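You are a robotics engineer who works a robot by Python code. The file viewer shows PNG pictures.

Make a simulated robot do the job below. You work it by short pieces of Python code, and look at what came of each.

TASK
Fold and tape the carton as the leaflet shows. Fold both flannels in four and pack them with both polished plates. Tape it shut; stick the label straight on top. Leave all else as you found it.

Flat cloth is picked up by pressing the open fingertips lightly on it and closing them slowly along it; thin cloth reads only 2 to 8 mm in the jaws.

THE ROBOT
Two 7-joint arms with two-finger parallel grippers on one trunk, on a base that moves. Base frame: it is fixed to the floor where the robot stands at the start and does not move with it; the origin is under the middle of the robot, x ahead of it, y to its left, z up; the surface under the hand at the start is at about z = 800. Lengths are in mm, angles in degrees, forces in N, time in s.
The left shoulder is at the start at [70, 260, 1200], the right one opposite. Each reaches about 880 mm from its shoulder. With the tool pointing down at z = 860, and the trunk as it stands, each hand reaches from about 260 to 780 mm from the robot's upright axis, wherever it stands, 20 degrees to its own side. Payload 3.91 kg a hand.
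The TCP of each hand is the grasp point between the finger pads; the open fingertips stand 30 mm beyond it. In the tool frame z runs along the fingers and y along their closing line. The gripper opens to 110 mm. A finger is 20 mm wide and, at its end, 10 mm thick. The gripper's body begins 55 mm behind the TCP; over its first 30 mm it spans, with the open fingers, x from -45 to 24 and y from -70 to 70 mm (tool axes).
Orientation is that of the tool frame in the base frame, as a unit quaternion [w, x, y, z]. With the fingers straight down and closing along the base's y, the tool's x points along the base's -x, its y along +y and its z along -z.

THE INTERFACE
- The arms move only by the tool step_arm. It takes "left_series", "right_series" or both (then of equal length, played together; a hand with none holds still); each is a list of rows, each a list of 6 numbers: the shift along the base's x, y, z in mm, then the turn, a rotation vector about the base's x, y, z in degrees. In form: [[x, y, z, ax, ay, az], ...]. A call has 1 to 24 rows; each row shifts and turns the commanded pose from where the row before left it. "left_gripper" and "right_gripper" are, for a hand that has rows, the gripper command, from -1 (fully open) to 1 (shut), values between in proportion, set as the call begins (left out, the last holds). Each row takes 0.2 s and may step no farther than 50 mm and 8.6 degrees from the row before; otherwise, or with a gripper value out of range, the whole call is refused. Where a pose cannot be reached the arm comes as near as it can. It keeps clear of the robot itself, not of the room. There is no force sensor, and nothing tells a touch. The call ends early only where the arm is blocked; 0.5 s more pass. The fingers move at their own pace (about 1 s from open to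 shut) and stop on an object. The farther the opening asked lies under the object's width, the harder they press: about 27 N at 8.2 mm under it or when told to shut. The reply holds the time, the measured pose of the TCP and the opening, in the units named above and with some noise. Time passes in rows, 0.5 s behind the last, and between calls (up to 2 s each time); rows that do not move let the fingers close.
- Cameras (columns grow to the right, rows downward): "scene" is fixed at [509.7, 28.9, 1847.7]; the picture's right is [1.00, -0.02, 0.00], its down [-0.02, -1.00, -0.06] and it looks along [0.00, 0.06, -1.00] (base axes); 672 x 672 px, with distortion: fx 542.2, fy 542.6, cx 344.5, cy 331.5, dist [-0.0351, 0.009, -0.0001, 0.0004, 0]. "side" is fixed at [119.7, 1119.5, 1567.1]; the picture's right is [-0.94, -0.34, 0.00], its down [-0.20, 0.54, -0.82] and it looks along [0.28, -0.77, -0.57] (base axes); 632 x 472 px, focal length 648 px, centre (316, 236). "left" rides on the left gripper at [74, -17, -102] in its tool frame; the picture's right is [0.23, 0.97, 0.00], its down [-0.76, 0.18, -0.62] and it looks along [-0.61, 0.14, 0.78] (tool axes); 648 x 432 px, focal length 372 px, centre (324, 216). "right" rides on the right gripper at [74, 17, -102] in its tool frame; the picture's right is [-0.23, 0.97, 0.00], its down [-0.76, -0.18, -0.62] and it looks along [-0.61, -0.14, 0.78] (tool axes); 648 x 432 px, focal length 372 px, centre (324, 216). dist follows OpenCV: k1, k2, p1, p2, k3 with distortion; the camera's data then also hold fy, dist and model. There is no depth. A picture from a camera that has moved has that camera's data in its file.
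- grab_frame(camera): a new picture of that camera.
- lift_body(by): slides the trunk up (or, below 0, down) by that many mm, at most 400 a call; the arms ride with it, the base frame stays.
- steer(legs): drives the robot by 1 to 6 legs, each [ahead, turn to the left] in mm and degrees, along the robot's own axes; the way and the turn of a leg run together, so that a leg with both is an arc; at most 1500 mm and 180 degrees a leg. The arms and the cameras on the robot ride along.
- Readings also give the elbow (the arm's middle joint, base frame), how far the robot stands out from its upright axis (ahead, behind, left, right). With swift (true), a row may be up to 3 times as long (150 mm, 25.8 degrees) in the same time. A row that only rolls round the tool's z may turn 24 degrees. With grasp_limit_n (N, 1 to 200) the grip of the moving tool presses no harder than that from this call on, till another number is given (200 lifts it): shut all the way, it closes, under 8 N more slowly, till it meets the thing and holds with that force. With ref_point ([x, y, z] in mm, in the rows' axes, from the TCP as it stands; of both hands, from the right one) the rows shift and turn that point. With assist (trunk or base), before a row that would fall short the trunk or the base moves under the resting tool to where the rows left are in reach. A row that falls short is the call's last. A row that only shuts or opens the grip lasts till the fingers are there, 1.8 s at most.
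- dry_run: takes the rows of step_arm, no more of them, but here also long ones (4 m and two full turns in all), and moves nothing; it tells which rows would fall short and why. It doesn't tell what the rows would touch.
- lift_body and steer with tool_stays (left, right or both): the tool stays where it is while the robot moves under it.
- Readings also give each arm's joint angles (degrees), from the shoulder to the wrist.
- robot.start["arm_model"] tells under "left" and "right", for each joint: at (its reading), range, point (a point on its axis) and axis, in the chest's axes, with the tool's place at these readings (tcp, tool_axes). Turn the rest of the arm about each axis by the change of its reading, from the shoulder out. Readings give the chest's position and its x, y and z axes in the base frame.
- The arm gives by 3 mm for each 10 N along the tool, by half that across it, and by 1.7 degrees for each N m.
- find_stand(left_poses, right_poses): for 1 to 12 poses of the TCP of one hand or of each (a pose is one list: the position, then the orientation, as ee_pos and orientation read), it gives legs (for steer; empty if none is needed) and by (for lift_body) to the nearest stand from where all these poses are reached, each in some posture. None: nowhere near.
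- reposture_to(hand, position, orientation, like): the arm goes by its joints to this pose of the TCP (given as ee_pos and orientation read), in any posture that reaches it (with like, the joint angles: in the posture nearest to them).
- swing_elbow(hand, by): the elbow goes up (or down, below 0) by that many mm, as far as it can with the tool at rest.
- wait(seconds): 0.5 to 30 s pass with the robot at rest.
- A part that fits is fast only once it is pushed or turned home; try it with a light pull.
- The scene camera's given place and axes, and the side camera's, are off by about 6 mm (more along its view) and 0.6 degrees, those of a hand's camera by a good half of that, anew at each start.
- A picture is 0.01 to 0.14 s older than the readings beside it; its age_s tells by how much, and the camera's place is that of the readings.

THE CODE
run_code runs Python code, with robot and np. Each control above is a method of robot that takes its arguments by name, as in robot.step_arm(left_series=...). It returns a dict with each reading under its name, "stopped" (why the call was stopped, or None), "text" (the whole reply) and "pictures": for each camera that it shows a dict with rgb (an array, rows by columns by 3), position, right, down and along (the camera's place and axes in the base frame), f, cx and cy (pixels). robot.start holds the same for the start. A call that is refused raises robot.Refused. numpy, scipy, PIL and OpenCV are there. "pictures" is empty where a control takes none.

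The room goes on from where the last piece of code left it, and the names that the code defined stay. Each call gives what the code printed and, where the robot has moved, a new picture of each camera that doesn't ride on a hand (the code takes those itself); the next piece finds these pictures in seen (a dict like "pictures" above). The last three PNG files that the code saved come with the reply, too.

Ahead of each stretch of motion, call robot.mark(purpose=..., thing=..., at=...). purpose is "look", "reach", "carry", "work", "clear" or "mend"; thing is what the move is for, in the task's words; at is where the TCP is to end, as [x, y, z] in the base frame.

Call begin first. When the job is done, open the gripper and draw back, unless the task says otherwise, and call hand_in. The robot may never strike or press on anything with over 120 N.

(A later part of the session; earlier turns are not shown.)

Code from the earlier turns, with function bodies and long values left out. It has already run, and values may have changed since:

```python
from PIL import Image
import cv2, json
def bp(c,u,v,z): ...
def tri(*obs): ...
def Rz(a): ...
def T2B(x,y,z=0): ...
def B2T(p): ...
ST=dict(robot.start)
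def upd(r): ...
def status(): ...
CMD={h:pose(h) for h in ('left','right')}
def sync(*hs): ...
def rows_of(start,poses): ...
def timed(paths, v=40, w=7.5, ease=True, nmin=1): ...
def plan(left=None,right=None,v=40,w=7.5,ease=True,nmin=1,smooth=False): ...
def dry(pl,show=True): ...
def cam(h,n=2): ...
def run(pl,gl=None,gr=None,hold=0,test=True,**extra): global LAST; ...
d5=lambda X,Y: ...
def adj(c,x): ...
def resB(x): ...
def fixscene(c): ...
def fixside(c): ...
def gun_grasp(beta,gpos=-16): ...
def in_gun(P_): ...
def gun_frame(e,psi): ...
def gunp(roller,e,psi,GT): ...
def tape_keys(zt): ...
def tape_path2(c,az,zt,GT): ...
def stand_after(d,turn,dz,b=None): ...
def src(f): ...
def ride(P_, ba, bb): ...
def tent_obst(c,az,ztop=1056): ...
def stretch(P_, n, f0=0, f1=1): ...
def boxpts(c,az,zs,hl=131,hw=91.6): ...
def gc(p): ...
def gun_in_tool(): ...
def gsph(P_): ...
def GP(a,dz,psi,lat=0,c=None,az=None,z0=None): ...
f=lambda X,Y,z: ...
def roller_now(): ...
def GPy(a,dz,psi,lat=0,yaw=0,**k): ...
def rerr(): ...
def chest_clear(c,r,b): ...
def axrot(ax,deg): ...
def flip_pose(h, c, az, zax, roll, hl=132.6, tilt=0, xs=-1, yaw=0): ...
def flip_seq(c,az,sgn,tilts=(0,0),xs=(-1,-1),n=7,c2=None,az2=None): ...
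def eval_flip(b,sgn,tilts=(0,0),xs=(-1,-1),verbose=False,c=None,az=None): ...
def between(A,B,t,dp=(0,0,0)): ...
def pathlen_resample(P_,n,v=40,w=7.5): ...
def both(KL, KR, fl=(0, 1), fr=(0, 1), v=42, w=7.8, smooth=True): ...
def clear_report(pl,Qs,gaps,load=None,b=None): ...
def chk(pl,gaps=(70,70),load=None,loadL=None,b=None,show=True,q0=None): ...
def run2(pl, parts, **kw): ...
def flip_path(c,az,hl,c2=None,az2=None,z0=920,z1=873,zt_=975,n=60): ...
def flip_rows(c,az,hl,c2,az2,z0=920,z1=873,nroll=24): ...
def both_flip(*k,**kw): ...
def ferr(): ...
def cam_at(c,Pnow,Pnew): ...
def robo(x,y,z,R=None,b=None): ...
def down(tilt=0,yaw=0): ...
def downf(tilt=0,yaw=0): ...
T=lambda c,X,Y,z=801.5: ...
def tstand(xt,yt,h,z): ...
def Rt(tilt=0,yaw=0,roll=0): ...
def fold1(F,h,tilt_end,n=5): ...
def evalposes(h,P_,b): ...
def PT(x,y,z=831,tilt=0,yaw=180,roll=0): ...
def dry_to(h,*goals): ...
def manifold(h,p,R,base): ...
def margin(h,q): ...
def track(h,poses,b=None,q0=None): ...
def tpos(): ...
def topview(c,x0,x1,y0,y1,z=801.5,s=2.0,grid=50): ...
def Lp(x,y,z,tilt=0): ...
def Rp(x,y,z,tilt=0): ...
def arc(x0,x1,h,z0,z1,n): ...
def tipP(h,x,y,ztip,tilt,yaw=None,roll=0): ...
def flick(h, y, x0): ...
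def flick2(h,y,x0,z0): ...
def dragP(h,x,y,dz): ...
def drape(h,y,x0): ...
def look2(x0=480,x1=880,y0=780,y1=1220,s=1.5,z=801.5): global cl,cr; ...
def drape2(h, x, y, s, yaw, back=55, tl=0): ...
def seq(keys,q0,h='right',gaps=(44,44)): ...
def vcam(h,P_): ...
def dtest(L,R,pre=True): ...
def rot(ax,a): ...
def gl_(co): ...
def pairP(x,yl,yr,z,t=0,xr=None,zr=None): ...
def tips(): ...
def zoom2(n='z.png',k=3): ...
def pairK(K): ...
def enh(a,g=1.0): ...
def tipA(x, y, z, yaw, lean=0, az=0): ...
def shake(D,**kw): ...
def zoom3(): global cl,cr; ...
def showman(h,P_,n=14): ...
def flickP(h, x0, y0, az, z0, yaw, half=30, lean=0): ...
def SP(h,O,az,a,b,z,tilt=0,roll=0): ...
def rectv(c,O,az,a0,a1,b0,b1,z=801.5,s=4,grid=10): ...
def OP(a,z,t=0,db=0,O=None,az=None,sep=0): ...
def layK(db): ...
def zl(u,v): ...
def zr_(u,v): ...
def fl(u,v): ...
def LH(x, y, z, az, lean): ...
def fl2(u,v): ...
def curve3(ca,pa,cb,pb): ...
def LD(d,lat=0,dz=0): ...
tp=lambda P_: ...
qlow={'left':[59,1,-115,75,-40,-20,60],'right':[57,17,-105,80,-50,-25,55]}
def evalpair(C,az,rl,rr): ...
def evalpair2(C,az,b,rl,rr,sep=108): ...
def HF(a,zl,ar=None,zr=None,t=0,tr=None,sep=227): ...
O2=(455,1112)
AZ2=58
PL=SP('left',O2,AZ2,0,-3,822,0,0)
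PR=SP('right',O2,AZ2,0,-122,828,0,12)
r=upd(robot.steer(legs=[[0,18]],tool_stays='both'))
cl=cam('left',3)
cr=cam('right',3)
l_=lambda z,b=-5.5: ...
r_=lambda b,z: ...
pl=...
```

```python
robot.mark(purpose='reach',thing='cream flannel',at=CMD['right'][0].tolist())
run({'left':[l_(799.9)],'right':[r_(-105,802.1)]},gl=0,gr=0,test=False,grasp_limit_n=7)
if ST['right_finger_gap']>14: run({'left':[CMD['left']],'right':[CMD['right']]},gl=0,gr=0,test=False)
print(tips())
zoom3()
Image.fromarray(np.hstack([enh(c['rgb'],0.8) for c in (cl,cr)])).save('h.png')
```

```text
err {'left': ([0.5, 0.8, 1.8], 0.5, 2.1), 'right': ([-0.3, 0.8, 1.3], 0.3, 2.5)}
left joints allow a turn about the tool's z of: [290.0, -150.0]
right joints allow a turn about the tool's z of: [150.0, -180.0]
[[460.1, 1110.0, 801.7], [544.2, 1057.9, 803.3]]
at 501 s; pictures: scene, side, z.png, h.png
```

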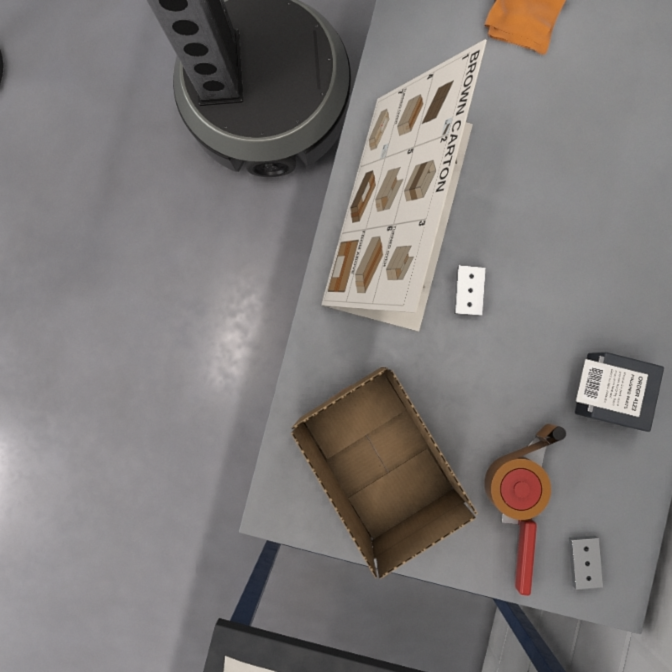

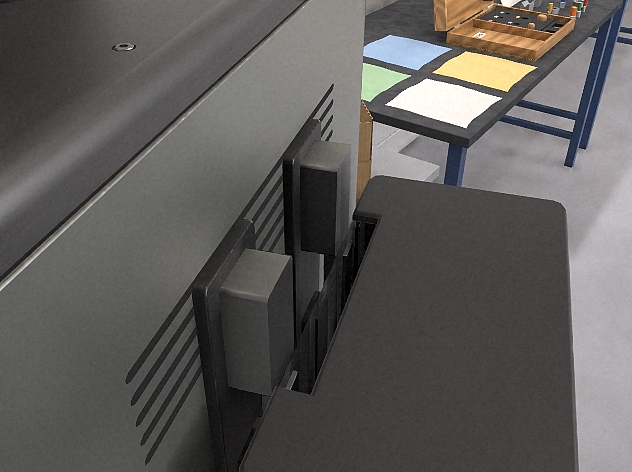

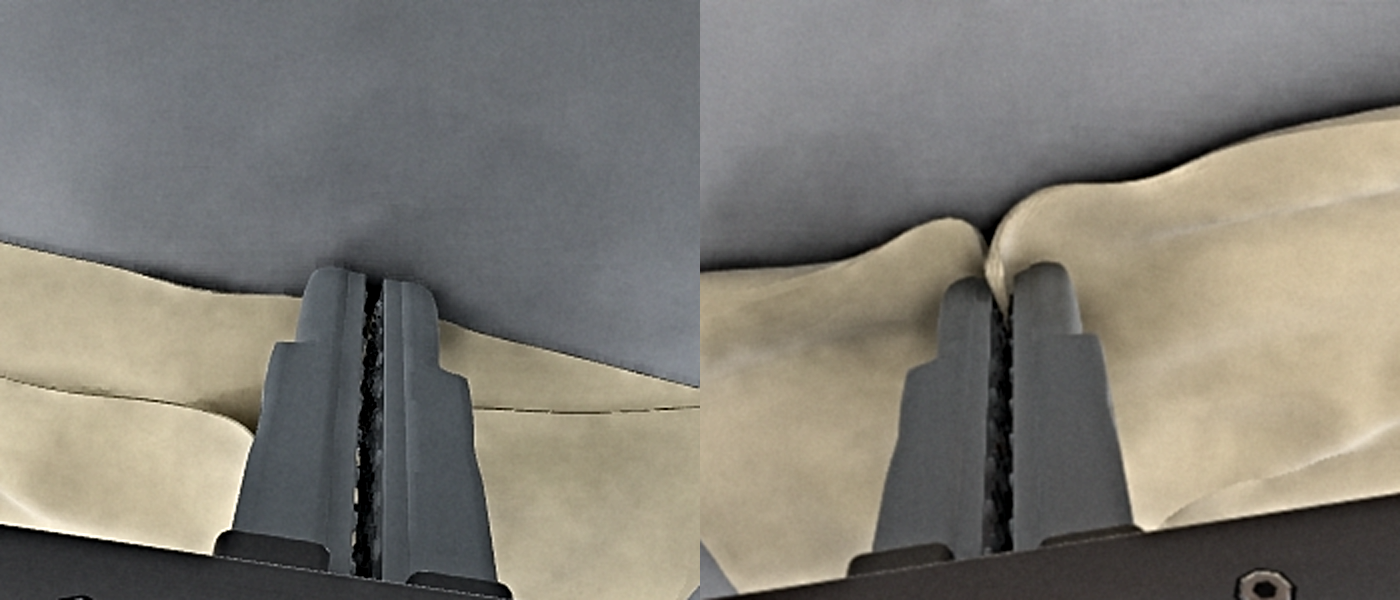

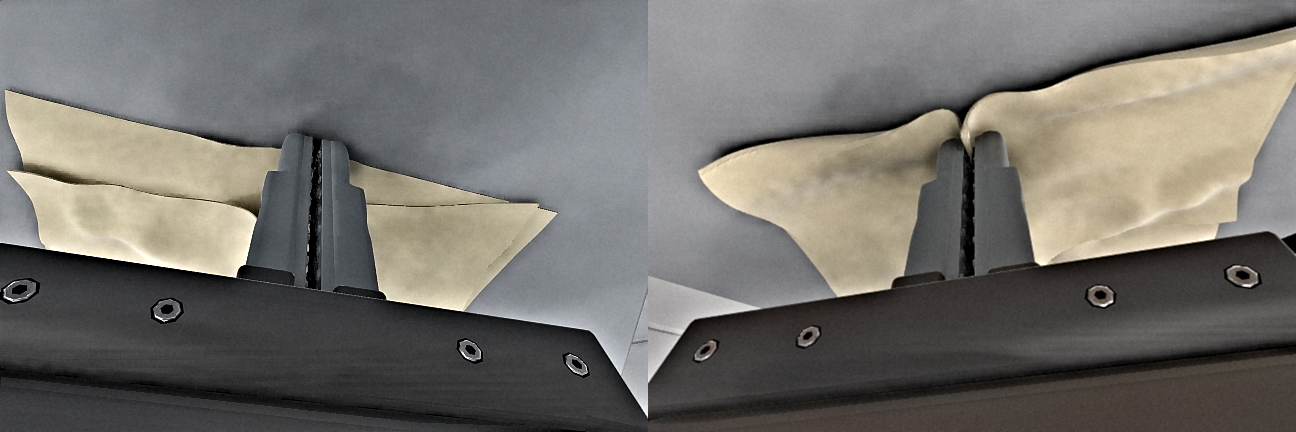

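```python
for bx in (-30,-70,-110,-150):
  for bz in (1423,1330):
    b=tstand(bx,965,0,bz); print(bx,bz,end=' ')
    for tilt in (70,85):
        KL=[tipP('left',bx+450,1130,850,10,270,-8),tipP('left',350,1110,830,35,270,-4),tipP('left',320,1085,815,tilt,270,0),tipP('left',368,1085,802,tilt,270,0)]
        KR=[tipP('right',bx+450,919,850,10,90,8),tipP('right',350,919,830,35,90,4),tipP('right',320,919,815,tilt,90,0),tipP('right',368,919,802,tilt,90,0)]
        p=timed({'left':KL,'right':KR}); chk(p,gaps=(50,50),b=b,q0=qlow)
```

```text
-30 1423 n 11 {'ikerrl': (-3, 4), 'pair': (5, 10), 'Ltable': (6, 10), 'Rtable': (6, 10)} {'left': (0, [41, -5, -147, 70, -59, -103, 117]), 'right': (0, [40, -13, -147, 64, -48, -99, 103])}
n 13 {'ikerrl': (-18, 10), 'ikerrr': (-22, 12), 'pair': (-14, 12), 'Ltable': (1, 12), 'Rtable': (4, 12)} {'left': (0, [30, -9, -147, 46, -67, -112, 129]), 'right': (0, [31, -15, -147, 47, -54, -108, 111])}
-30 1330 n 11 {'ikerrl': (-23, 4), 'ikerrr': (-68, 6), 'pair': (-2, 4), 'Ltable': (6, 10), 'Rtable': (6, 10)} {'left': (0, [54, 2, -147, 100, -26, -114, 82]), 'right': (0, [54, -6, -147, 94, -11, -112, 67])}
n 13 {'ikerrl': (-68, 10), 'ikerrr': (-67, 6), 'pair': (12, 6), 'Ltable': (-3, 10), 'Rtable': (3, 6)} {'left': (0, [48, -2, -147, 82, -37, -115, 94]), 'right': (0, [46, -10, -147, 77, -29, -115, 84])}
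-70 1423 n 11 {'ikerrl': (-38, 8), 'ikerrr': (-12, 10), 'pair': (47, 9), 'Ltable': (6, 10), 'Rtable': (8, 10)} {'left': (0, [26, 6, -135, 55, 84, -56, -26]), 'right': (0, [45, -11, -147, 66, -38, -95, 94])}
n 13 {'ikerrl': (-37, 8), 'ikerrr': (-36, 12), 'pair': (34, 10), 'Ltable': (-1, 12), 'Rtable': (9, 12)} {'left': (0, [15, -4, -144, 15, 77, -57, -1]), 'right': (0, [32, -19, -147, 39, -72, -102, 127])}
-70 1330 n 11 {'ikerrl': (-2, 8), 'ikerrr': (-77, 7), 'pair': (-20, 7), 'Ltable': (6, 10), 'Rtable': (-4, 7)} {'left': (0, [58, 2, -147, 97, -27, -108, 84]), 'right': (0, [53, -3, -135, 89, -38, -107, 83])}
n 13 {'ikerrl': (-46, 10), 'ikerrr': (-75, 7), 'pair': (-14, 7), 'Ltable': (-1, 12), 'Rtable': (-2, 12)} {'left': (0, [50, -2, -147, 81, -39, -115, 97]), 'right': (0, [49, -9, -147, 77, -30, -115, 85])}
-110 1423 n 11 {'ikerrl': (-17, 8), 'ikerrr': (-21, 10), 'pair': (50, 10), 'Ltable': (6, 10), 'Rtable': (8, 10)} {'left': (0, [33, 5, -142, 54, 74, -64, -12]), 'right': (0, [49, -10, -147, 66, -27, -91, 83])}
n 13 {'ikerrr': (-47, 12), 'pair': (34, 10), 'Ltable': (-1, 12), 'Rtable': (12, 12)} {'left': (0, [13, -8, -134, 2, 66, -44, 8]), 'right': (0, [42, -12, -147, 55, -37, -102, 94])}
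-110 1330 n 11 {'pair': (35, 10), 'Ltable': (6, 10), 'Rtable': (6, 10)} {'left': (0, [61, 1, -147, 93, -30, -102, 87]), 'right': (0, [51, -5, -126, 79, -73, -103, 110])}
n 13 {'ikerrl': (-23, 10), 'ikerrr': (-9, 10), 'pair': (45, 12), 'Ltable': (-1, 12), 'Rtable': (-1, 12)} {'left': (0, [52, -2, -147, 79, -42, -114, 100]), 'right': (0, [51, -10, -147, 73, -33, -109, 89])}
-150 1423 n 11 {'ikerrr': (-26, 10), 'pair': (47, 10), 'Ltable': (6, 10), 'Rtable': (6, 10)} {'left': (0, [36, 6, -139, 52, 64, -61, -4]), 'right': (0, [51, -9, -147, 63, -13, -85, 69])}
n 13 {'ikerrr': (-60, 12), 'pair': (49, 11), 'Ltable': (-1, 12), 'Rtable': (26, 12)} {'left': (0, [21, -5, -146, 9, 57, -56, 18]), 'right': (0, [42, -18, -147, 46, -61, -93, 116])}
-150 1330 n 11 {'pair': (47, 10), 'Ltable': (6, 10), 'Rtable': (6, 10)} {'left': (0, [63, -1, -147, 88, -39, -95, 96]), 'right': (8, [60, -6, -139, 80, -42, -93, 91])}
n 13 {'pair': (20, 12), 'Ltable': (-1, 12), 'Rtable': (-1, 12)} {'left': (0, [54, -4, -147, 72, -52, -107, 110]), 'right': (0, [53, -12, -147, 66, -43, -103, 98])}
at 501 s; pictures: none, as the robot has not moved
```

```python
def RH(x,y,z,az,lean):
    R=Rz(az-90)@Rt(0,90,lean); return (T2B(x,y,z)-30*R[:,2],R)
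def EH(h,x,y,z,az,tilt,roll=0):
    R=Rz(az)@Rt(tilt,270 if h=='left' else 90,roll); return (T2B(x,y,z)-30*R[:,2],R)
b=tstand(0,0,0,1423)
for ah,lat in ((450,-50),(450,-150),(520,-50),(520,-150),(520,-260),(600,-100)):
  for az in (0,15,30):
    o=[]
    for tilt in (50,65,80):
        K=[EH('right',480,lat,850,0,10,5),EH('right',ah-20,lat,820,az,tilt*0.6),EH('right',ah,lat,803,az,tilt)]
        p=timed({'right':K}); Q,E=track('right',p['right'],b,qlow['right']); o.append((tilt,round(E.max()),round(margin('right',Q).min()),np.round(Q[-1]).astype(int).tolist()))
    print(ah,lat,az,o)
```

```text
450 -50 0 [(50, 0, 8, [54, -2, -139, 81, -21, -78, 69]), (65, 7, 0, [48, -13, -147, 67, -49, -87, 104]), (80, 25, 0, [39, -15, -147, 51, -58, -99, 114])]
450 -50 15 [(50, 0, 0, [52, 6, -147, 83, 34, -67, 14]), (65, 0, 0, [37, 4, -147, 64, 69, -58, -14]), (80, 0, 0, [24, -1, -145, 34, 76, -47, -10])]
450 -50 30 [(50, 0, 0, [53, 11, -147, 83, 40, -51, -1]), (65, 0, 0, [40, 10, -146, 68, 64, -41, -16]), (80, 0, 0, [27, 6, -143, 39, 74, -29, -11])]
450 -150 0 [(50, 0, 0, [51, 14, -147, 86, 44, -74, 14]), (65, 0, 0, [35, 9, -147, 65, 81, -67, -17]), (80, 8, 0, [23, 3, -147, 35, 84, -61, -10])]
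450 -150 15 [(50, 0, 0, [50, 19, -147, 87, 51, -57, -3]), (65, 0, 0, [37, 16, -146, 70, 75, -49, -17]), (80, 0, 0, [24, 11, -141, 42, 82, -39, -13])]
450 -150 30 [(50, 0, 16, [45, 30, -131, 87, 41, -35, -19]), (65, 0, 13, [35, 26, -132, 73, 61, -24, -24]), (80, 0, 10, [23, 19, -127, 46, 74, -10, -15])]
520 -50 0 [(50, 0, 11, [56, 0, -136, 72, -11, -68, 56]), (65, 0, 0, [46, -3, -147, 60, 32, -75, 27]), (80, 0, 0, [27, -9, -147, 22, 52, -63, 14])]
520 -50 15 [(50, 0, 4, [56, 5, -143, 75, 16, -58, 28]), (65, 0, 0, [44, 3, -147, 60, 51, -57, 5]), (80, 0, 0, [29, -3, -147, 27, 62, -47, 6])]
520 -50 30 [(50, 0, 12, [53, 13, -135, 75, 26, -40, 2]), (65, 0, 3, [45, 9, -144, 60, 52, -37, -3]), (80, 0, 0, [29, 2, -144, 26, 64, -27, 5])]
520 -150 0 [(50, 0, 5, [57, 13, -142, 80, 15, -66, 37]), (65, 0, 0, [44, 9, -147, 64, 56, -67, 6]), (80, 0, 0, [30, 3, -146, 33, 67, -61, 5])]
520 -150 15 [(50, 0, 12, [52, 22, -135, 80, 33, -49, 5]), (65, 0, 3, [43, 16, -144, 64, 59, -47, -3]), (80, 0, 1, [30, 9, -144, 34, 70, -41, 2])]
520 -150 30 [(50, 0, 22, [48, 29, -125, 79, 28, -29, -11]), (65, 0, 20, [39, 25, -126, 65, 50, -19, -16]), (80, 0, 17, [26, 15, -121, 33, 66, -4, -6])]
520 -260 0 [(50, 0, 16, [49, 31, -131, 81, 35, -52, 7]), (65, 0, 10, [40, 24, -137, 66, 63, -51, -3]), (80, 0, 10, [27, 15, -135, 36, 73, -45, 1])]
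520 -260 15 [(50, 0, 27, [44, 37, -120, 80, 33, -33, -8]), (65, 0, 25, [34, 32, -121, 66, 55, -24, -14]), (80, 0, 15, [22, 21, -115, 35, 69, -11, -5])]
520 -260 30 [(50, 0, 31, [43, 41, -115, 77, 26, -15, -17]), (65, 0, 30, [33, 36, -113, 63, 46, -3, -18]), (80, 0, 22, [20, 22, -99, 27, 62, 20, -6])]
600 -100 0 [(50, 0, 17, [55, 7, -130, 63, 0, -54, 39]), (65, 0, 1, [51, 0, -146, 52, 18, -63, 41]), (80, 0, 0, [29, -9, -147, 6, 32, -50, 36])]
600 -100 15 [(50, 0, 18, [54, 13, -129, 64, 15, -41, 17]), (65, 0, 7, [46, 8, -140, 51, 40, -43, 13]), (80, 7, 0, [27, -5, -147, 2, 44, -33, 31])]
600 -100 30 [(50, 0, 25, [51, 18, -122, 63, 17, -24, 0]), (65, 0, 21, [43, 14, -126, 48, 40, -17, -3]), (80, 0, 10, [25, 0, -70, 13, 36, 34, -34])]
at 501 s; pictures: none, as the robot has not moved
```

```python
def CP(C,az,z,t=0,k=0): return SP('left',C,az,0,49.75,z-1.5,t,0-4*k),SP('right',C,az,1,-49.75,z+0.5,t,12)
C0=tuple(np.array(O2)-55.25*np.array([-np.sin(np.radians(AZ2)),np.cos(np.radians(AZ2))])); print(C0)
def creamK(azf,Cf):
    u=np.array([np.cos(np.radians(azf)),np.sin(np.radians(azf))]); at=lambda a: tuple(np.array(Cf)+a*u)
    K1=[CP(C0,58,835),CP(C0,58,885),CP((515,1088),50,930),CP((560,1100),25,957,4,0.5),CP(at(140),azf,955,10,1)]
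    K2=[CP(at(156),azf,947,13,1),CP(at(148),azf,926,15,1),CP(at(126),azf,900,19,1),CP(at(90),azf,862,25,1),CP(at(55),azf,832,30,1),CP(at(25),azf,818,32,1),CP(at(0),azf,815,32,1)]
    return K1,K2
for azf,Cf in ((-12,(500,1140)),(-5,(490,1140)),(0,(480,1140)),(-12,(470,1140))):
    K1,K2=creamK(azf,Cf); K=K1+K2
    pl=plan(left=[k[0] for k in K],right=[k[1] for k in K],v=20,w=4.5,smooth=True); print(azf,Cf,end=' '); chk(pl,gaps=(2,2)); print(dry(pl,False)['text'][:200])
```

```text
(np.float64(501.85465731264253), np.float64(1082.7219606511155))
-12 (500, 1140) n 34 {'ikerrl': (-6, 21), 'pair': (28, 0), 'Ltable': (5, 33), 'Rtable': (7, 33)} {'left': (0, [59, 14, -117, 73, -14, -28, 14]), 'right': (22, [53, 3, -111, 74, -44, -62, 86])}
every row is in reach
-5 (490, 1140) n 32 {'pair': (28, 0), 'Ltable': (5, 31), 'Rtable': (7, 31)} {'left': (3, [52, 17, -106, 77, -16, -37, 10]), 'right': (22, [54, 6, -113, 78, -36, -61, 76])}
every row is in reach
0 (480, 1140) n 31 {'pair': (28, 0), 'Ltable': (5, 30), 'Rtable': (7, 30)} {'left': (7, [58, 15, -119, 80, -15, -41, 26]), 'right': (22, [54, 7, -115, 81, -30, -60, 69])}
every row is in reach
-12 (470, 1140) n 34 {'pair': (28, 0), 'Ltable': (5, 33), 'Rtable': (7, 33)} {'left': (7, [57, 17, -117, 80, -12, -33, 12]), 'right': (22, [51, 2, -111, 77, -48, -66, 91])}
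every row is in reach
at 501 s; pictures: scene, side
```

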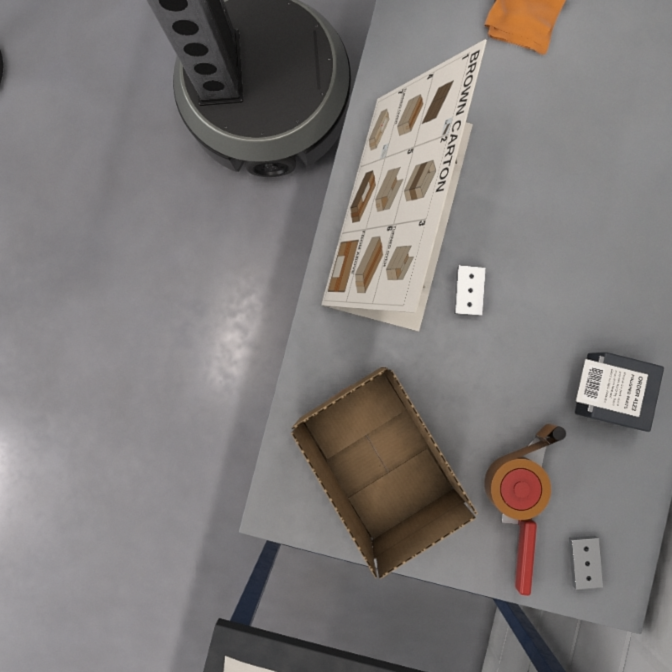

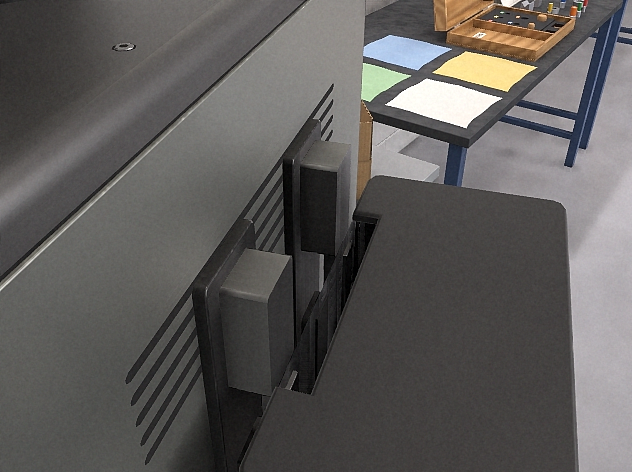

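```python
for azf,Cf in ((-12,(345,1150)),(-12,(345,1120)),(-8,(345,1150))):
    K1,K2=creamK(azf,Cf); K1[3]=CP((505,1100),25,957,4,0.5); K1[2]=CP((502,1088),50,930); K=K1+K2
    pl=plan(left=[k[0] for k in K],right=[k[1] for k in K],v=20,w=4.5,smooth=True); print(azf,Cf,end=' '); chk(pl,gaps=(2,2)); print(dry(pl,False)['text'][:200])
```

```text
-12 (345, 1150) n 34 {'pair': (28, 0), 'Ltable': (6, 0), 'Rtable': (8, 0)} {'left': (5, [52, 28, -123, 100, 3, -46, 0]), 'right': (6, [43, -11, -113, 76, -78, -75, 125])}
every row is in reach
-12 (345, 1120) n 34 {'pair': (23, 33), 'Ltable': (6, 0), 'Rtable': (8, 0)} {'left': (5, [53, 23, -126, 99, 3, -50, 5]), 'right': (0, [42, -7, -111, 81, -84, -78, 130])}
every row is in reach
-8 (345, 1150) n 33 {'pair': (28, 0), 'Ltable': (6, 0), 'Rtable': (8, 0)} {'left': (5, [52, 27, -125, 100, 5, -50, 4]), 'right': (13, [44, -7, -113, 80, -71, -76, 115])}
every row is in reach
at 501 s; pictures: scene, side
```

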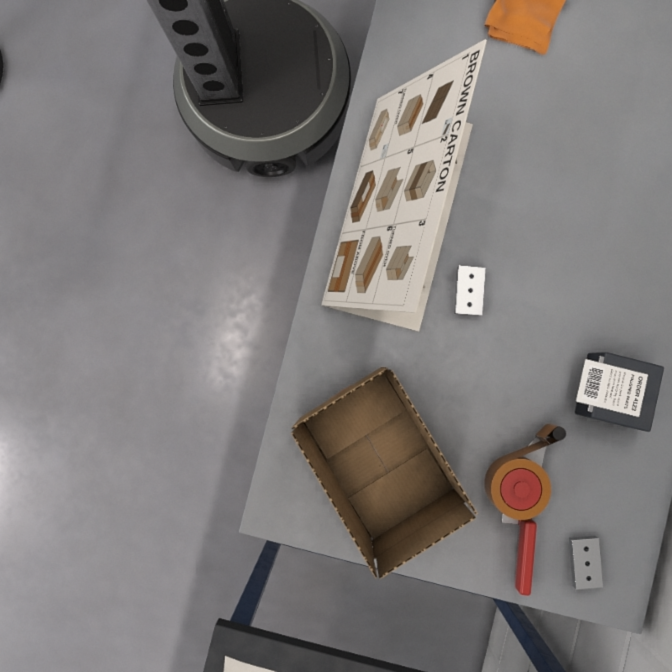

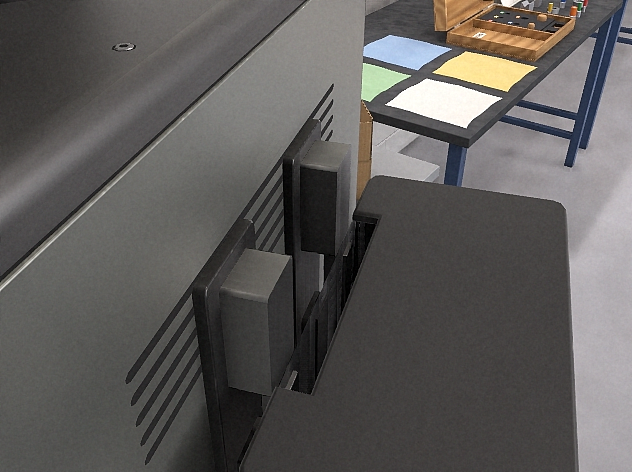

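```python
azf,Cf=-8,(362,1150)
K1,K2=creamK(azf,Cf); K1[3]=CP((505,1102),25,957,4,0.5); K1[2]=CP((502,1088),50,930)
pl=plan(left=[k[0] for k in K1],right=[k[1] for k in K1],v=20,w=4.5,smooth=True); chk(pl,gaps=(2,2))
robot.mark(purpose='work',thing='cream flannel',at=K1[-1][1][0].tolist())
run({h:pl[h][:3] for h in pl},grasp_limit_n=12,test=False)
cl=cam('left',1); cr=cam('right',1)
Image.fromarray(np.hstack([enh(c['rgb'],0.8) for c in (cl,cr)])).save('h.png'); print(tips())
REST={h:pl[h][3:] for h in pl}
```

```text
n 21 {'pair': (28, 0), 'Ltable': (6, 0), 'Rtable': (8, 0)} {'left': (5, [76, 9, -104, 80, -61, -15, 42]), 'right': (17, [72, 13, -100, 96, -67, -32, 103])}
err {'left': ([-0.3, 1.6, 0.1], 0.4, 2.1), 'right': ([0.1, -0.4, 0.3], 0.3, 2.7)}
left joints allow a turn about the tool's z of: [300.0, -130.0]
right joints allow a turn about the tool's z of: [160.0, -180.0]
[[459.0, 1110.5, 849.2], [544.8, 1056.8, 851.3]]
at 503 s; pictures: scene, side, h.png
```

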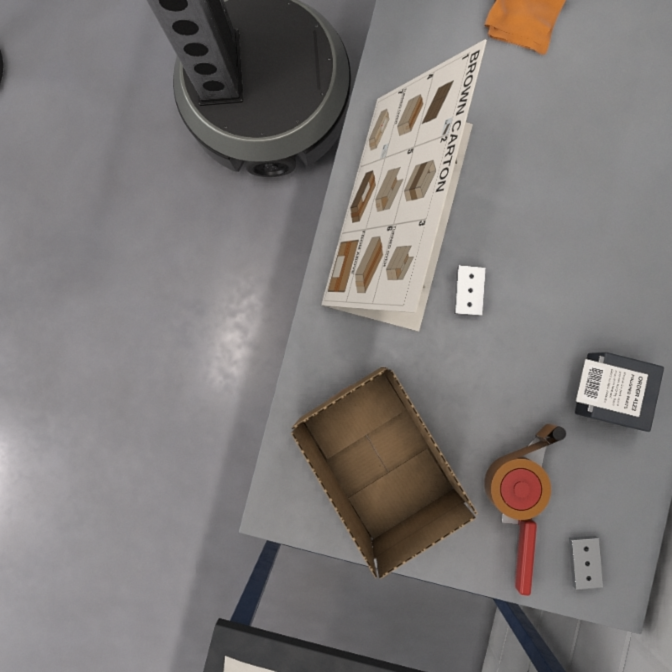

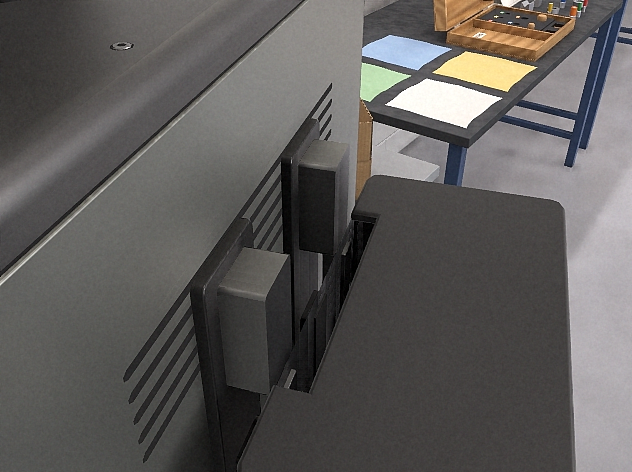

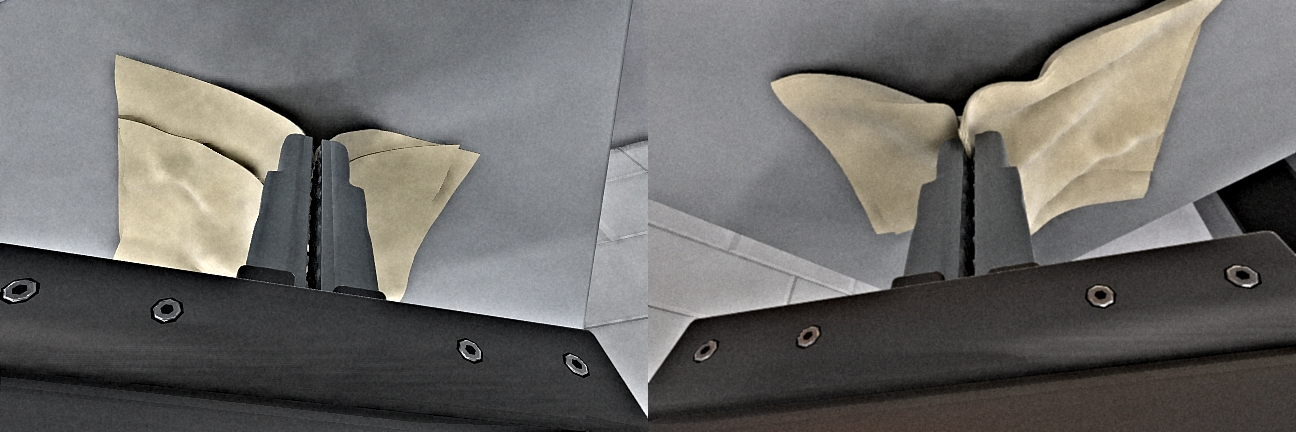

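```python
run(REST,hold=2); print(tips())
cl=cam('left',3); cr=cam('right',3)
Image.fromarray(np.hstack([enh(cv2.resize(c['rgb'][0:300,x0:x0+230],None,fx=3,fy=3,interpolation=cv2.INTER_CUBIC),0.8) for c,x0 in ((cl,200),(cr,220))])).save('z.png')
```

```text
err {'left': ([-0.5, 1.6, -0.8], 0.1, 2.1), 'right': ([0.2, 0.2, 0.3], 0.2, 2.5)}
left joints allow a turn about the tool's z of: [230.0, -140.0]
right joints allow a turn about the tool's z of: [70.0, -290.0]
[[506.7, 1181.1, 952.7], [494.7, 1081.4, 955.8]]
at 508 s; pictures: scene, side, z.png
```

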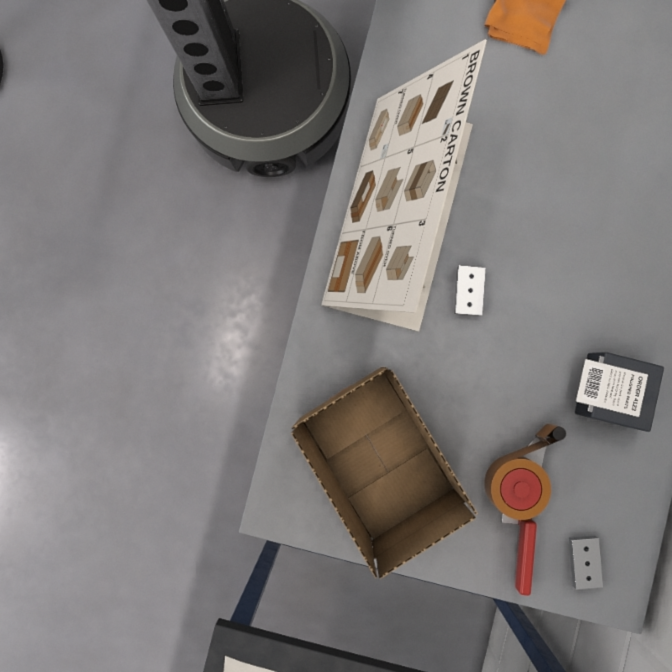

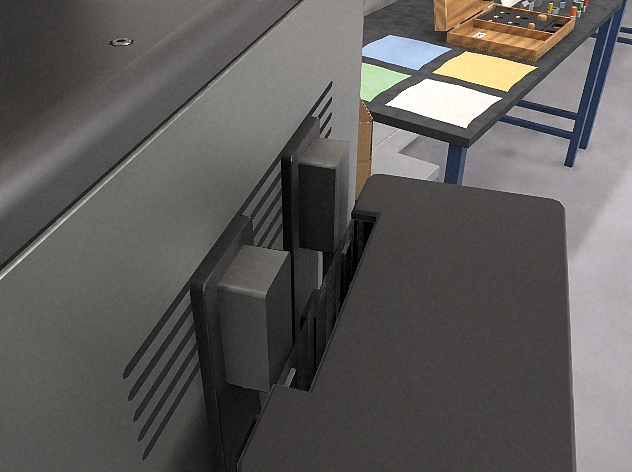

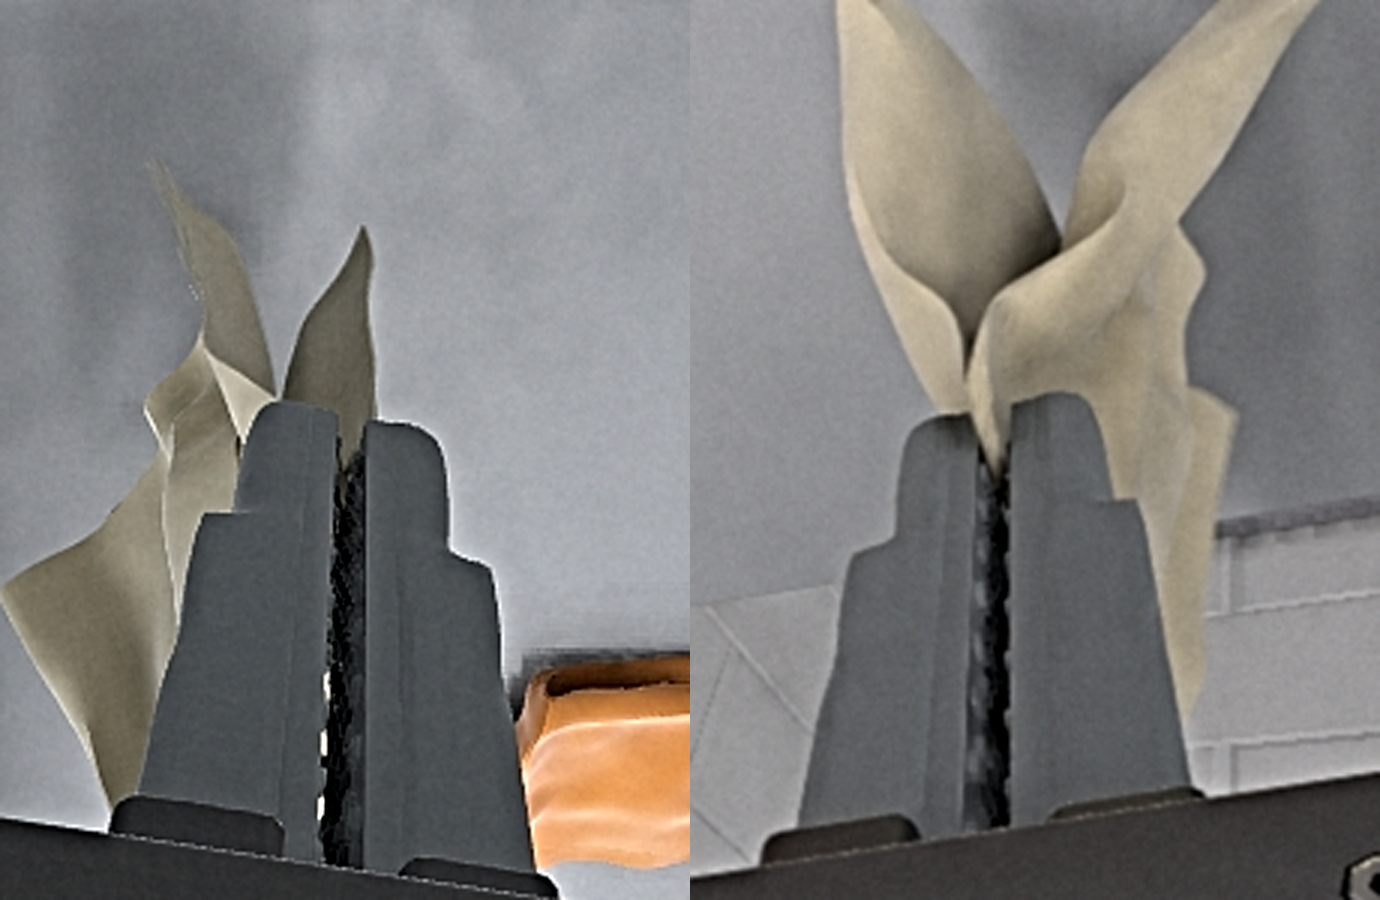

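```python
cl=cam('left',3); cr=cam('right',3)
Image.fromarray(np.hstack([enh(c['rgb'],0.8) for c in (cl,cr)])).save('h.png')
p,e=tri((cl,200,195),(cr,432,-8)); print(B2T(p).round(),e)
for nm,(u,v) in dict(nearfold=(200,195)).items(): print(nm,[B2T(bp(cl,u,v,z)).round().tolist() for z in (830,845,860,880)])
for nm,(u,v) in dict(innear=(250,52),infar=(321,76)).items(): print(nm,[B2T(bp(cl,u,v,z)).round().tolist() for z in (830,845,860,880)])
for nm,(u,v) in dict(nearfold=(427,0),farfold=(272,0),innear=(402,138)).items(): print(nm,[B2T(bp(cr,u,v,z)).round().tolist() for z in (830,845,860,880)])
```

```text
[ 445. 1076.  849.] [3.2, 3.2]
nearfold [[438.0, 1059.0, 830.0], [441.0, 1072.0, 845.0], [444.0, 1085.0, 860.0], [448.0, 1103.0, 880.0]]
innear [[484.0, 1176.0, 830.0], [484.0, 1182.0, 845.0], [484.0, 1187.0, 860.0], [484.0, 1195.0, 880.0]]
infar [[531.0, 1161.0, 830.0], [528.0, 1168.0, 845.0], [525.0, 1175.0, 860.0], [521.0, 1183.0, 880.0]]
nearfold [[451.0, 1087.0, 830.0], [451.0, 1080.0, 845.0], [451.0, 1074.0, 860.0], [450.0, 1065.0, 880.0]]
farfold [[539.0, 1058.0, 830.0], [533.0, 1054.0, 845.0], [527.0, 1049.0, 860.0], [519.0, 1043.0, 880.0]]
innear [[485.0, 1184.0, 830.0], [483.0, 1171.0, 845.0], [480.0, 1158.0, 860.0], [477.0, 1142.0, 880.0]]
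at 508 s; pictures: h.png
```

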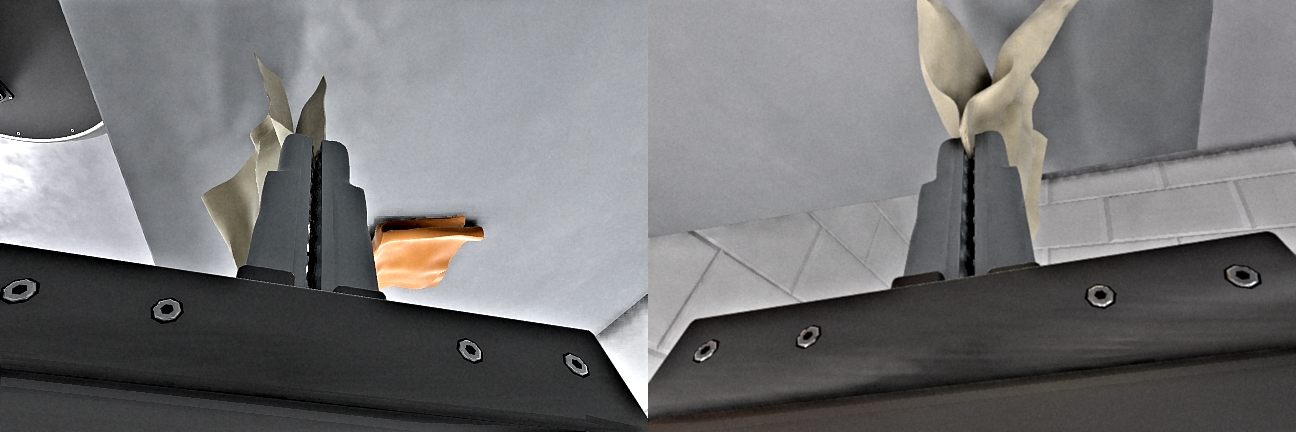

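```python
u_=np.array([np.cos(np.radians(azf)),np.sin(np.radians(azf))]); at=lambda a: tuple(np.array(Cf)+a*u_)
K=[CP(at(165),azf,950,24,1),CP(at(185),azf,935,40,1)]
K3=[CP(at(165),azf,918,42,1),CP(at(130),azf,898,42,1),CP(at(90),azf,864,39,1),CP(at(55),azf,834,35,1),CP(at(25),azf,819,32,1),CP(at(0),azf,815,32,1)]
pl=plan(left=[k[0] for k in K+K3],right=[k[1] for k in K+K3],v=18,w=4.5,smooth=True); chk(pl,gaps=(2,2)); print(dry(pl,False)['text'][:200])
pl=plan(left=[k[0] for k in K],right=[k[1] for k in K],v=18,w=4.5,smooth=True)
robot.mark(purpose='work',thing='cream flannel',at=K3[-1][1][0].tolist())
run(pl,hold=1); print(tips())
cl=cam('left',3); cr=cam('right',3)
Image.fromarray(np.hstack([enh(c['rgb'],0.8) for c in (cl,cr)])).save('h.png')
```

```text
n 20 {'pair': (35, 11), 'Ltable': (6, 18), 'Rtable': (11, 18)} {'left': (17, [56, 24, -130, 98, 3, -48, 11]), 'right': (3, [47, -8, -117, 80, -68, -72, 116])}
every row is in reach
err {'left': ([-0.6, 0.5, -1.0], 0.2, 2.1), 'right': ([0.1, -0.1, 0.1], 0.2, 2.5)}
left joints allow a turn about the tool's z of: [220.0, -260.0]
right joints allow a turn about the tool's z of: [260.0, -310.0]
[[551.5, 1173.7, 932.5], [539.4, 1074.8, 935.6]]
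at 510 s; pictures: scene, side, h.png
```

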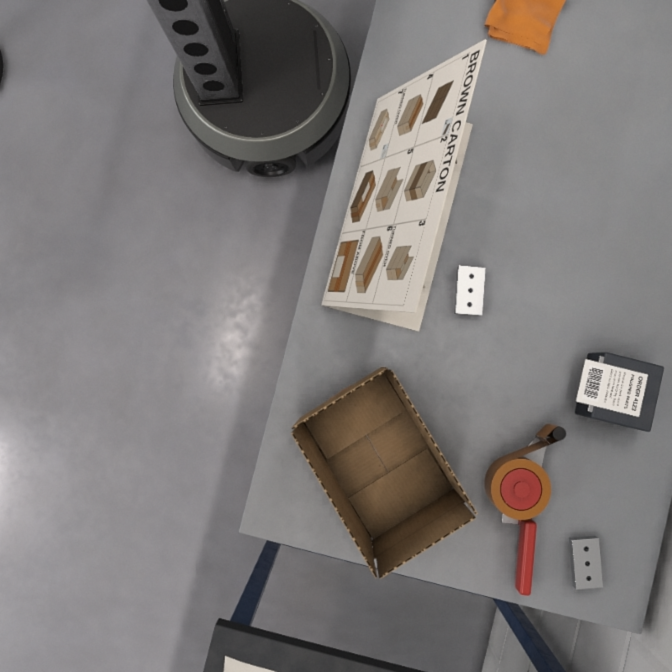

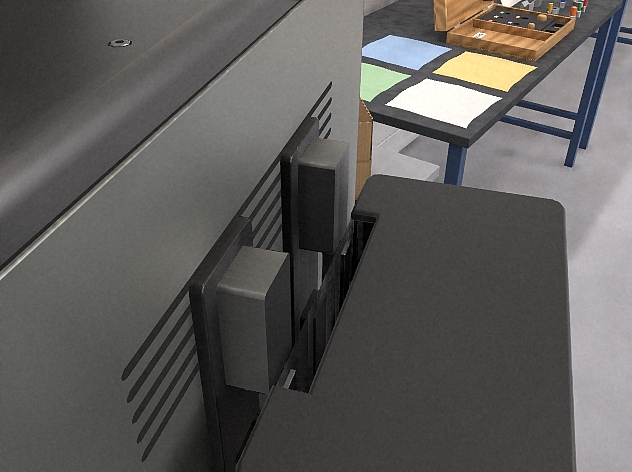

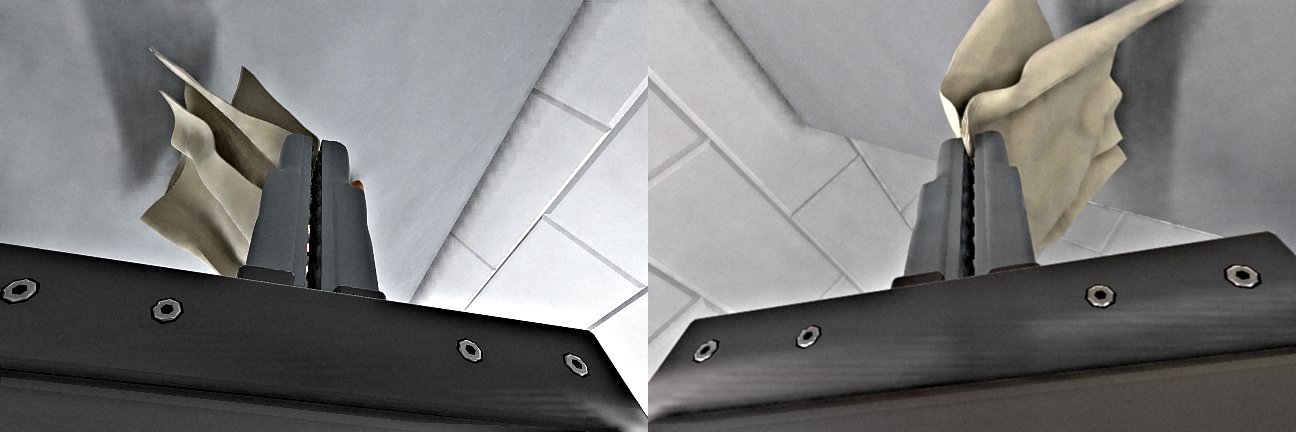

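```python
for nm,a_,b_ in (('nearfold',(139,218),(540,-2)),('innear',(150,47),(479,158)),('outnear',(159,91),(475,138))):
    p,e=tri((cl,*a_),(cr,*b_)); print(nm,B2T(p).round(),e)
print([B2T(bp(cl,139,218,z)).round().tolist() for z in (815,825,835)])
```

```text
nearfold [ 498. 1067.  823.] [0.3, 0.3]
innear [ 533. 1174.  816.] [0.5, 0.5]
outnear [ 532. 1152.  821.] [1.2, 1.2]
[[499.0, 1059.0, 815.0], [498.0, 1069.0, 825.0], [496.0, 1080.0, 835.0]]
at 510 s; pictures: none, as the robot has not moved
```

```python
K=[CP(at(142),azf,913,40,1),CP(at(100),azf,888,39,1),CP(at(66),azf,860,37,1),CP(at(44),azf,838,35,1),CP(at(32),azf,826,34,1)]
pl={'left':[k[0] for k in K],'right':[k[1] for k in K]}
print([np.round(np.linalg.norm(np.array(rows_of(CMD[h],pl[h]))[:,:3],axis=1)).tolist() for h in pl])
run(pl); print(tips())
cl=cam('left',3); cr=cam('right',3)
Image.fromarray(np.hstack([enh(c['rgb'],0.8) for c in (cl,cr)])).save('h.png')
Image.fromarray(np.hstack([enh(topview(c,320,580,1020,1250,s=2.5),0.8) for c in (cl,cr)])).save('t.png')
```

```text
[[48.0, 48.0, 43.0, 30.0, 16.0], [48.0, 48.0, 43.0, 30.0, 16.0]]
err {'left': ([-0.0, 0.6, -0.8], 0.1, 2.1), 'right': ([0.5, -0.1, 0.1], 0.4, 2.5)}
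left joints allow a turn about the tool's z of: [200.0, -270.0]
right joints allow a turn about the tool's z of: [240.0, -70.0]
[[400.4, 1195.4, 823.7], [388.2, 1096.2, 826.5]]
at 512 s; pictures: scene, side, h.png, t.png
```

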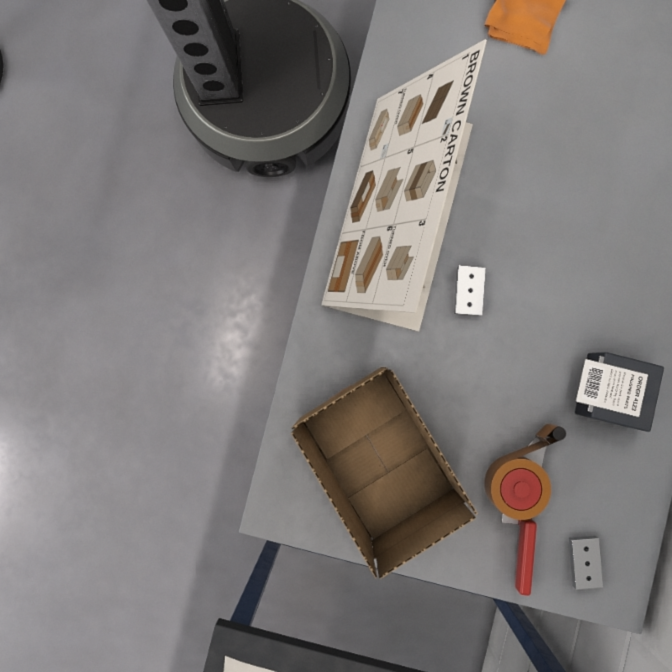

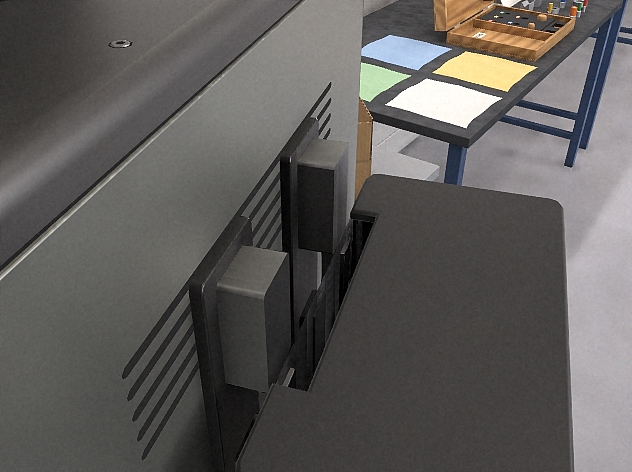

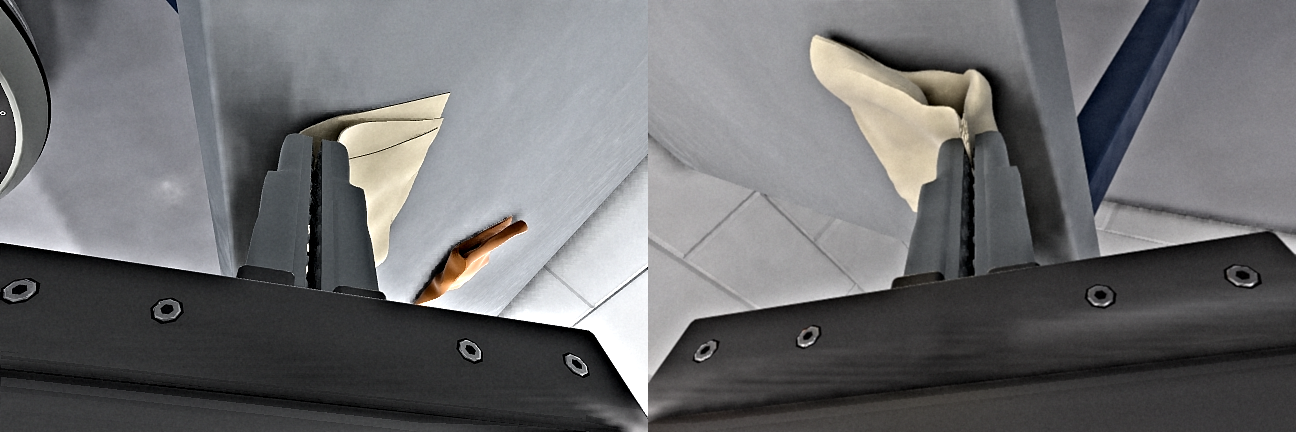

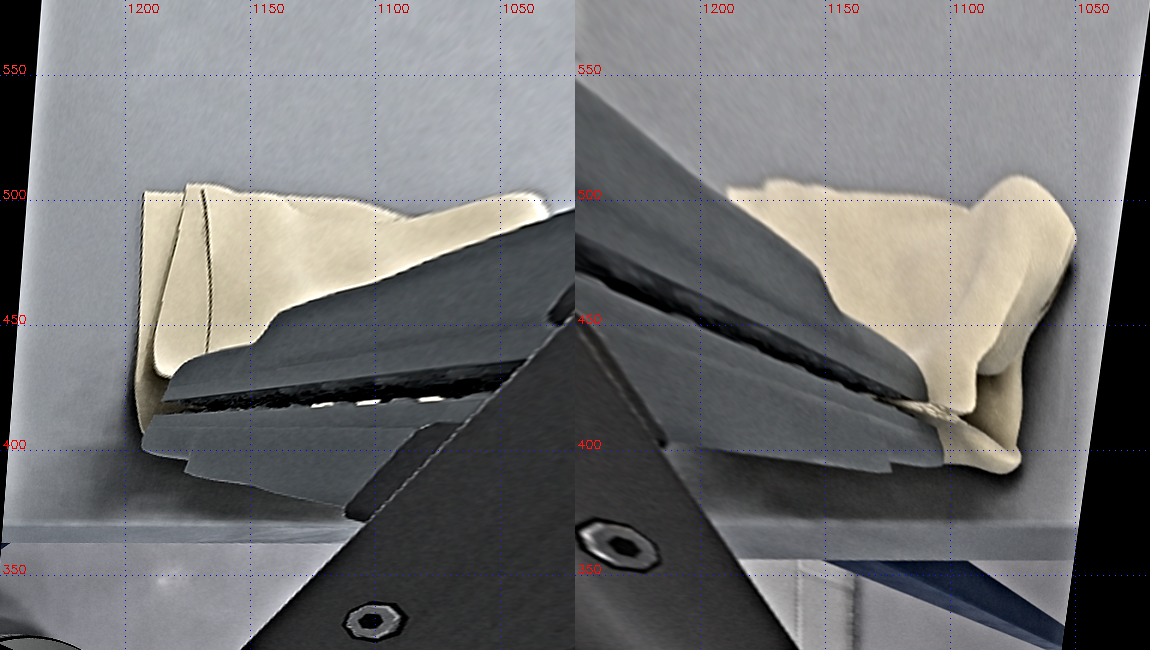

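```python
K=[CP(at(18),azf,819,33,1),CP(at(2),azf,815,32,1),CP(at(-8),azf,814,32,1)]
pl={'left':[k[0] for k in K],'right':[k[1] for k in K]}
K2=[CP(at(-8),azf,814,32,1),CP(at(-9),azf,815,32,1),CP(at(-15),azf,820,32,1),CP(at(-24),azf,830,31,1),CP(at(-32),azf,845,28,1),CP(at(-34),azf,865,23,1),CP(at(-26),azf,885,18,1)]
p2={'left':[k[0] for k in K2],'right':[k[1] for k in K2]}
full={h:pl[h]+p2[h] for h in pl}; chk(full,gaps=(14,14)); r=dry(full,False); print(r['text'][:300])
if 'every row is in reach' in r['text']:
    robot.mark(purpose='work',thing='cream flannel',at=K[-1][1][0].tolist()); run(pl)
    robot.mark(purpose='clear',thing='cream flannel',at=K2[-1][1][0].tolist()); run(p2,gl=15,gr=16,grasp_limit_n=200); print(tips())
    cl=cam('left',3); cr=cam('right',3)
    Image.fromarray(np.hstack([enh(c['rgb'],0.8) for c in (cl,cr)])).save('h.png')
    Image.fromarray(np.hstack([enh(topview(c,290,550,1020,1250,s=2.5),0.8) for c in (cl,cr)])).save('t.png')
```

```text
n 10 {'pair': (31, 6), 'Ltable': (5, 0), 'Rtable': (9, 0)} {'left': (23, [60, 27, -109, 111, -48, -47, 41]), 'right': (0, [12, -3, -48, 98, -84, -97, 66])}
every row is in reach
err {'left': ([-0.3, 1.8, -0.6], 0.2, 2.1), 'right': ([-0.2, -0.1, 0.8], 0.3, 2.5)}
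left joints allow a turn about the tool's z of: [190.0, -270.0]
right joints allow a turn about the tool's z of: [240.0, -60.0]
err {'left': ([0.5, 0.6, -0.5], 0.2, 15.0), 'right': ([-0.2, 0.4, 0.4], 0.1, 15.6)}
left joints allow a turn about the tool's z of: [230.0, -160.0]
right joints allow a turn about the tool's z of: [210.0, -240.0]
[[343.5, 1203.6, 883.0], [330.1, 1104.6, 885.9]]
at 516 s; pictures: scene, side, h.png, t.png
```

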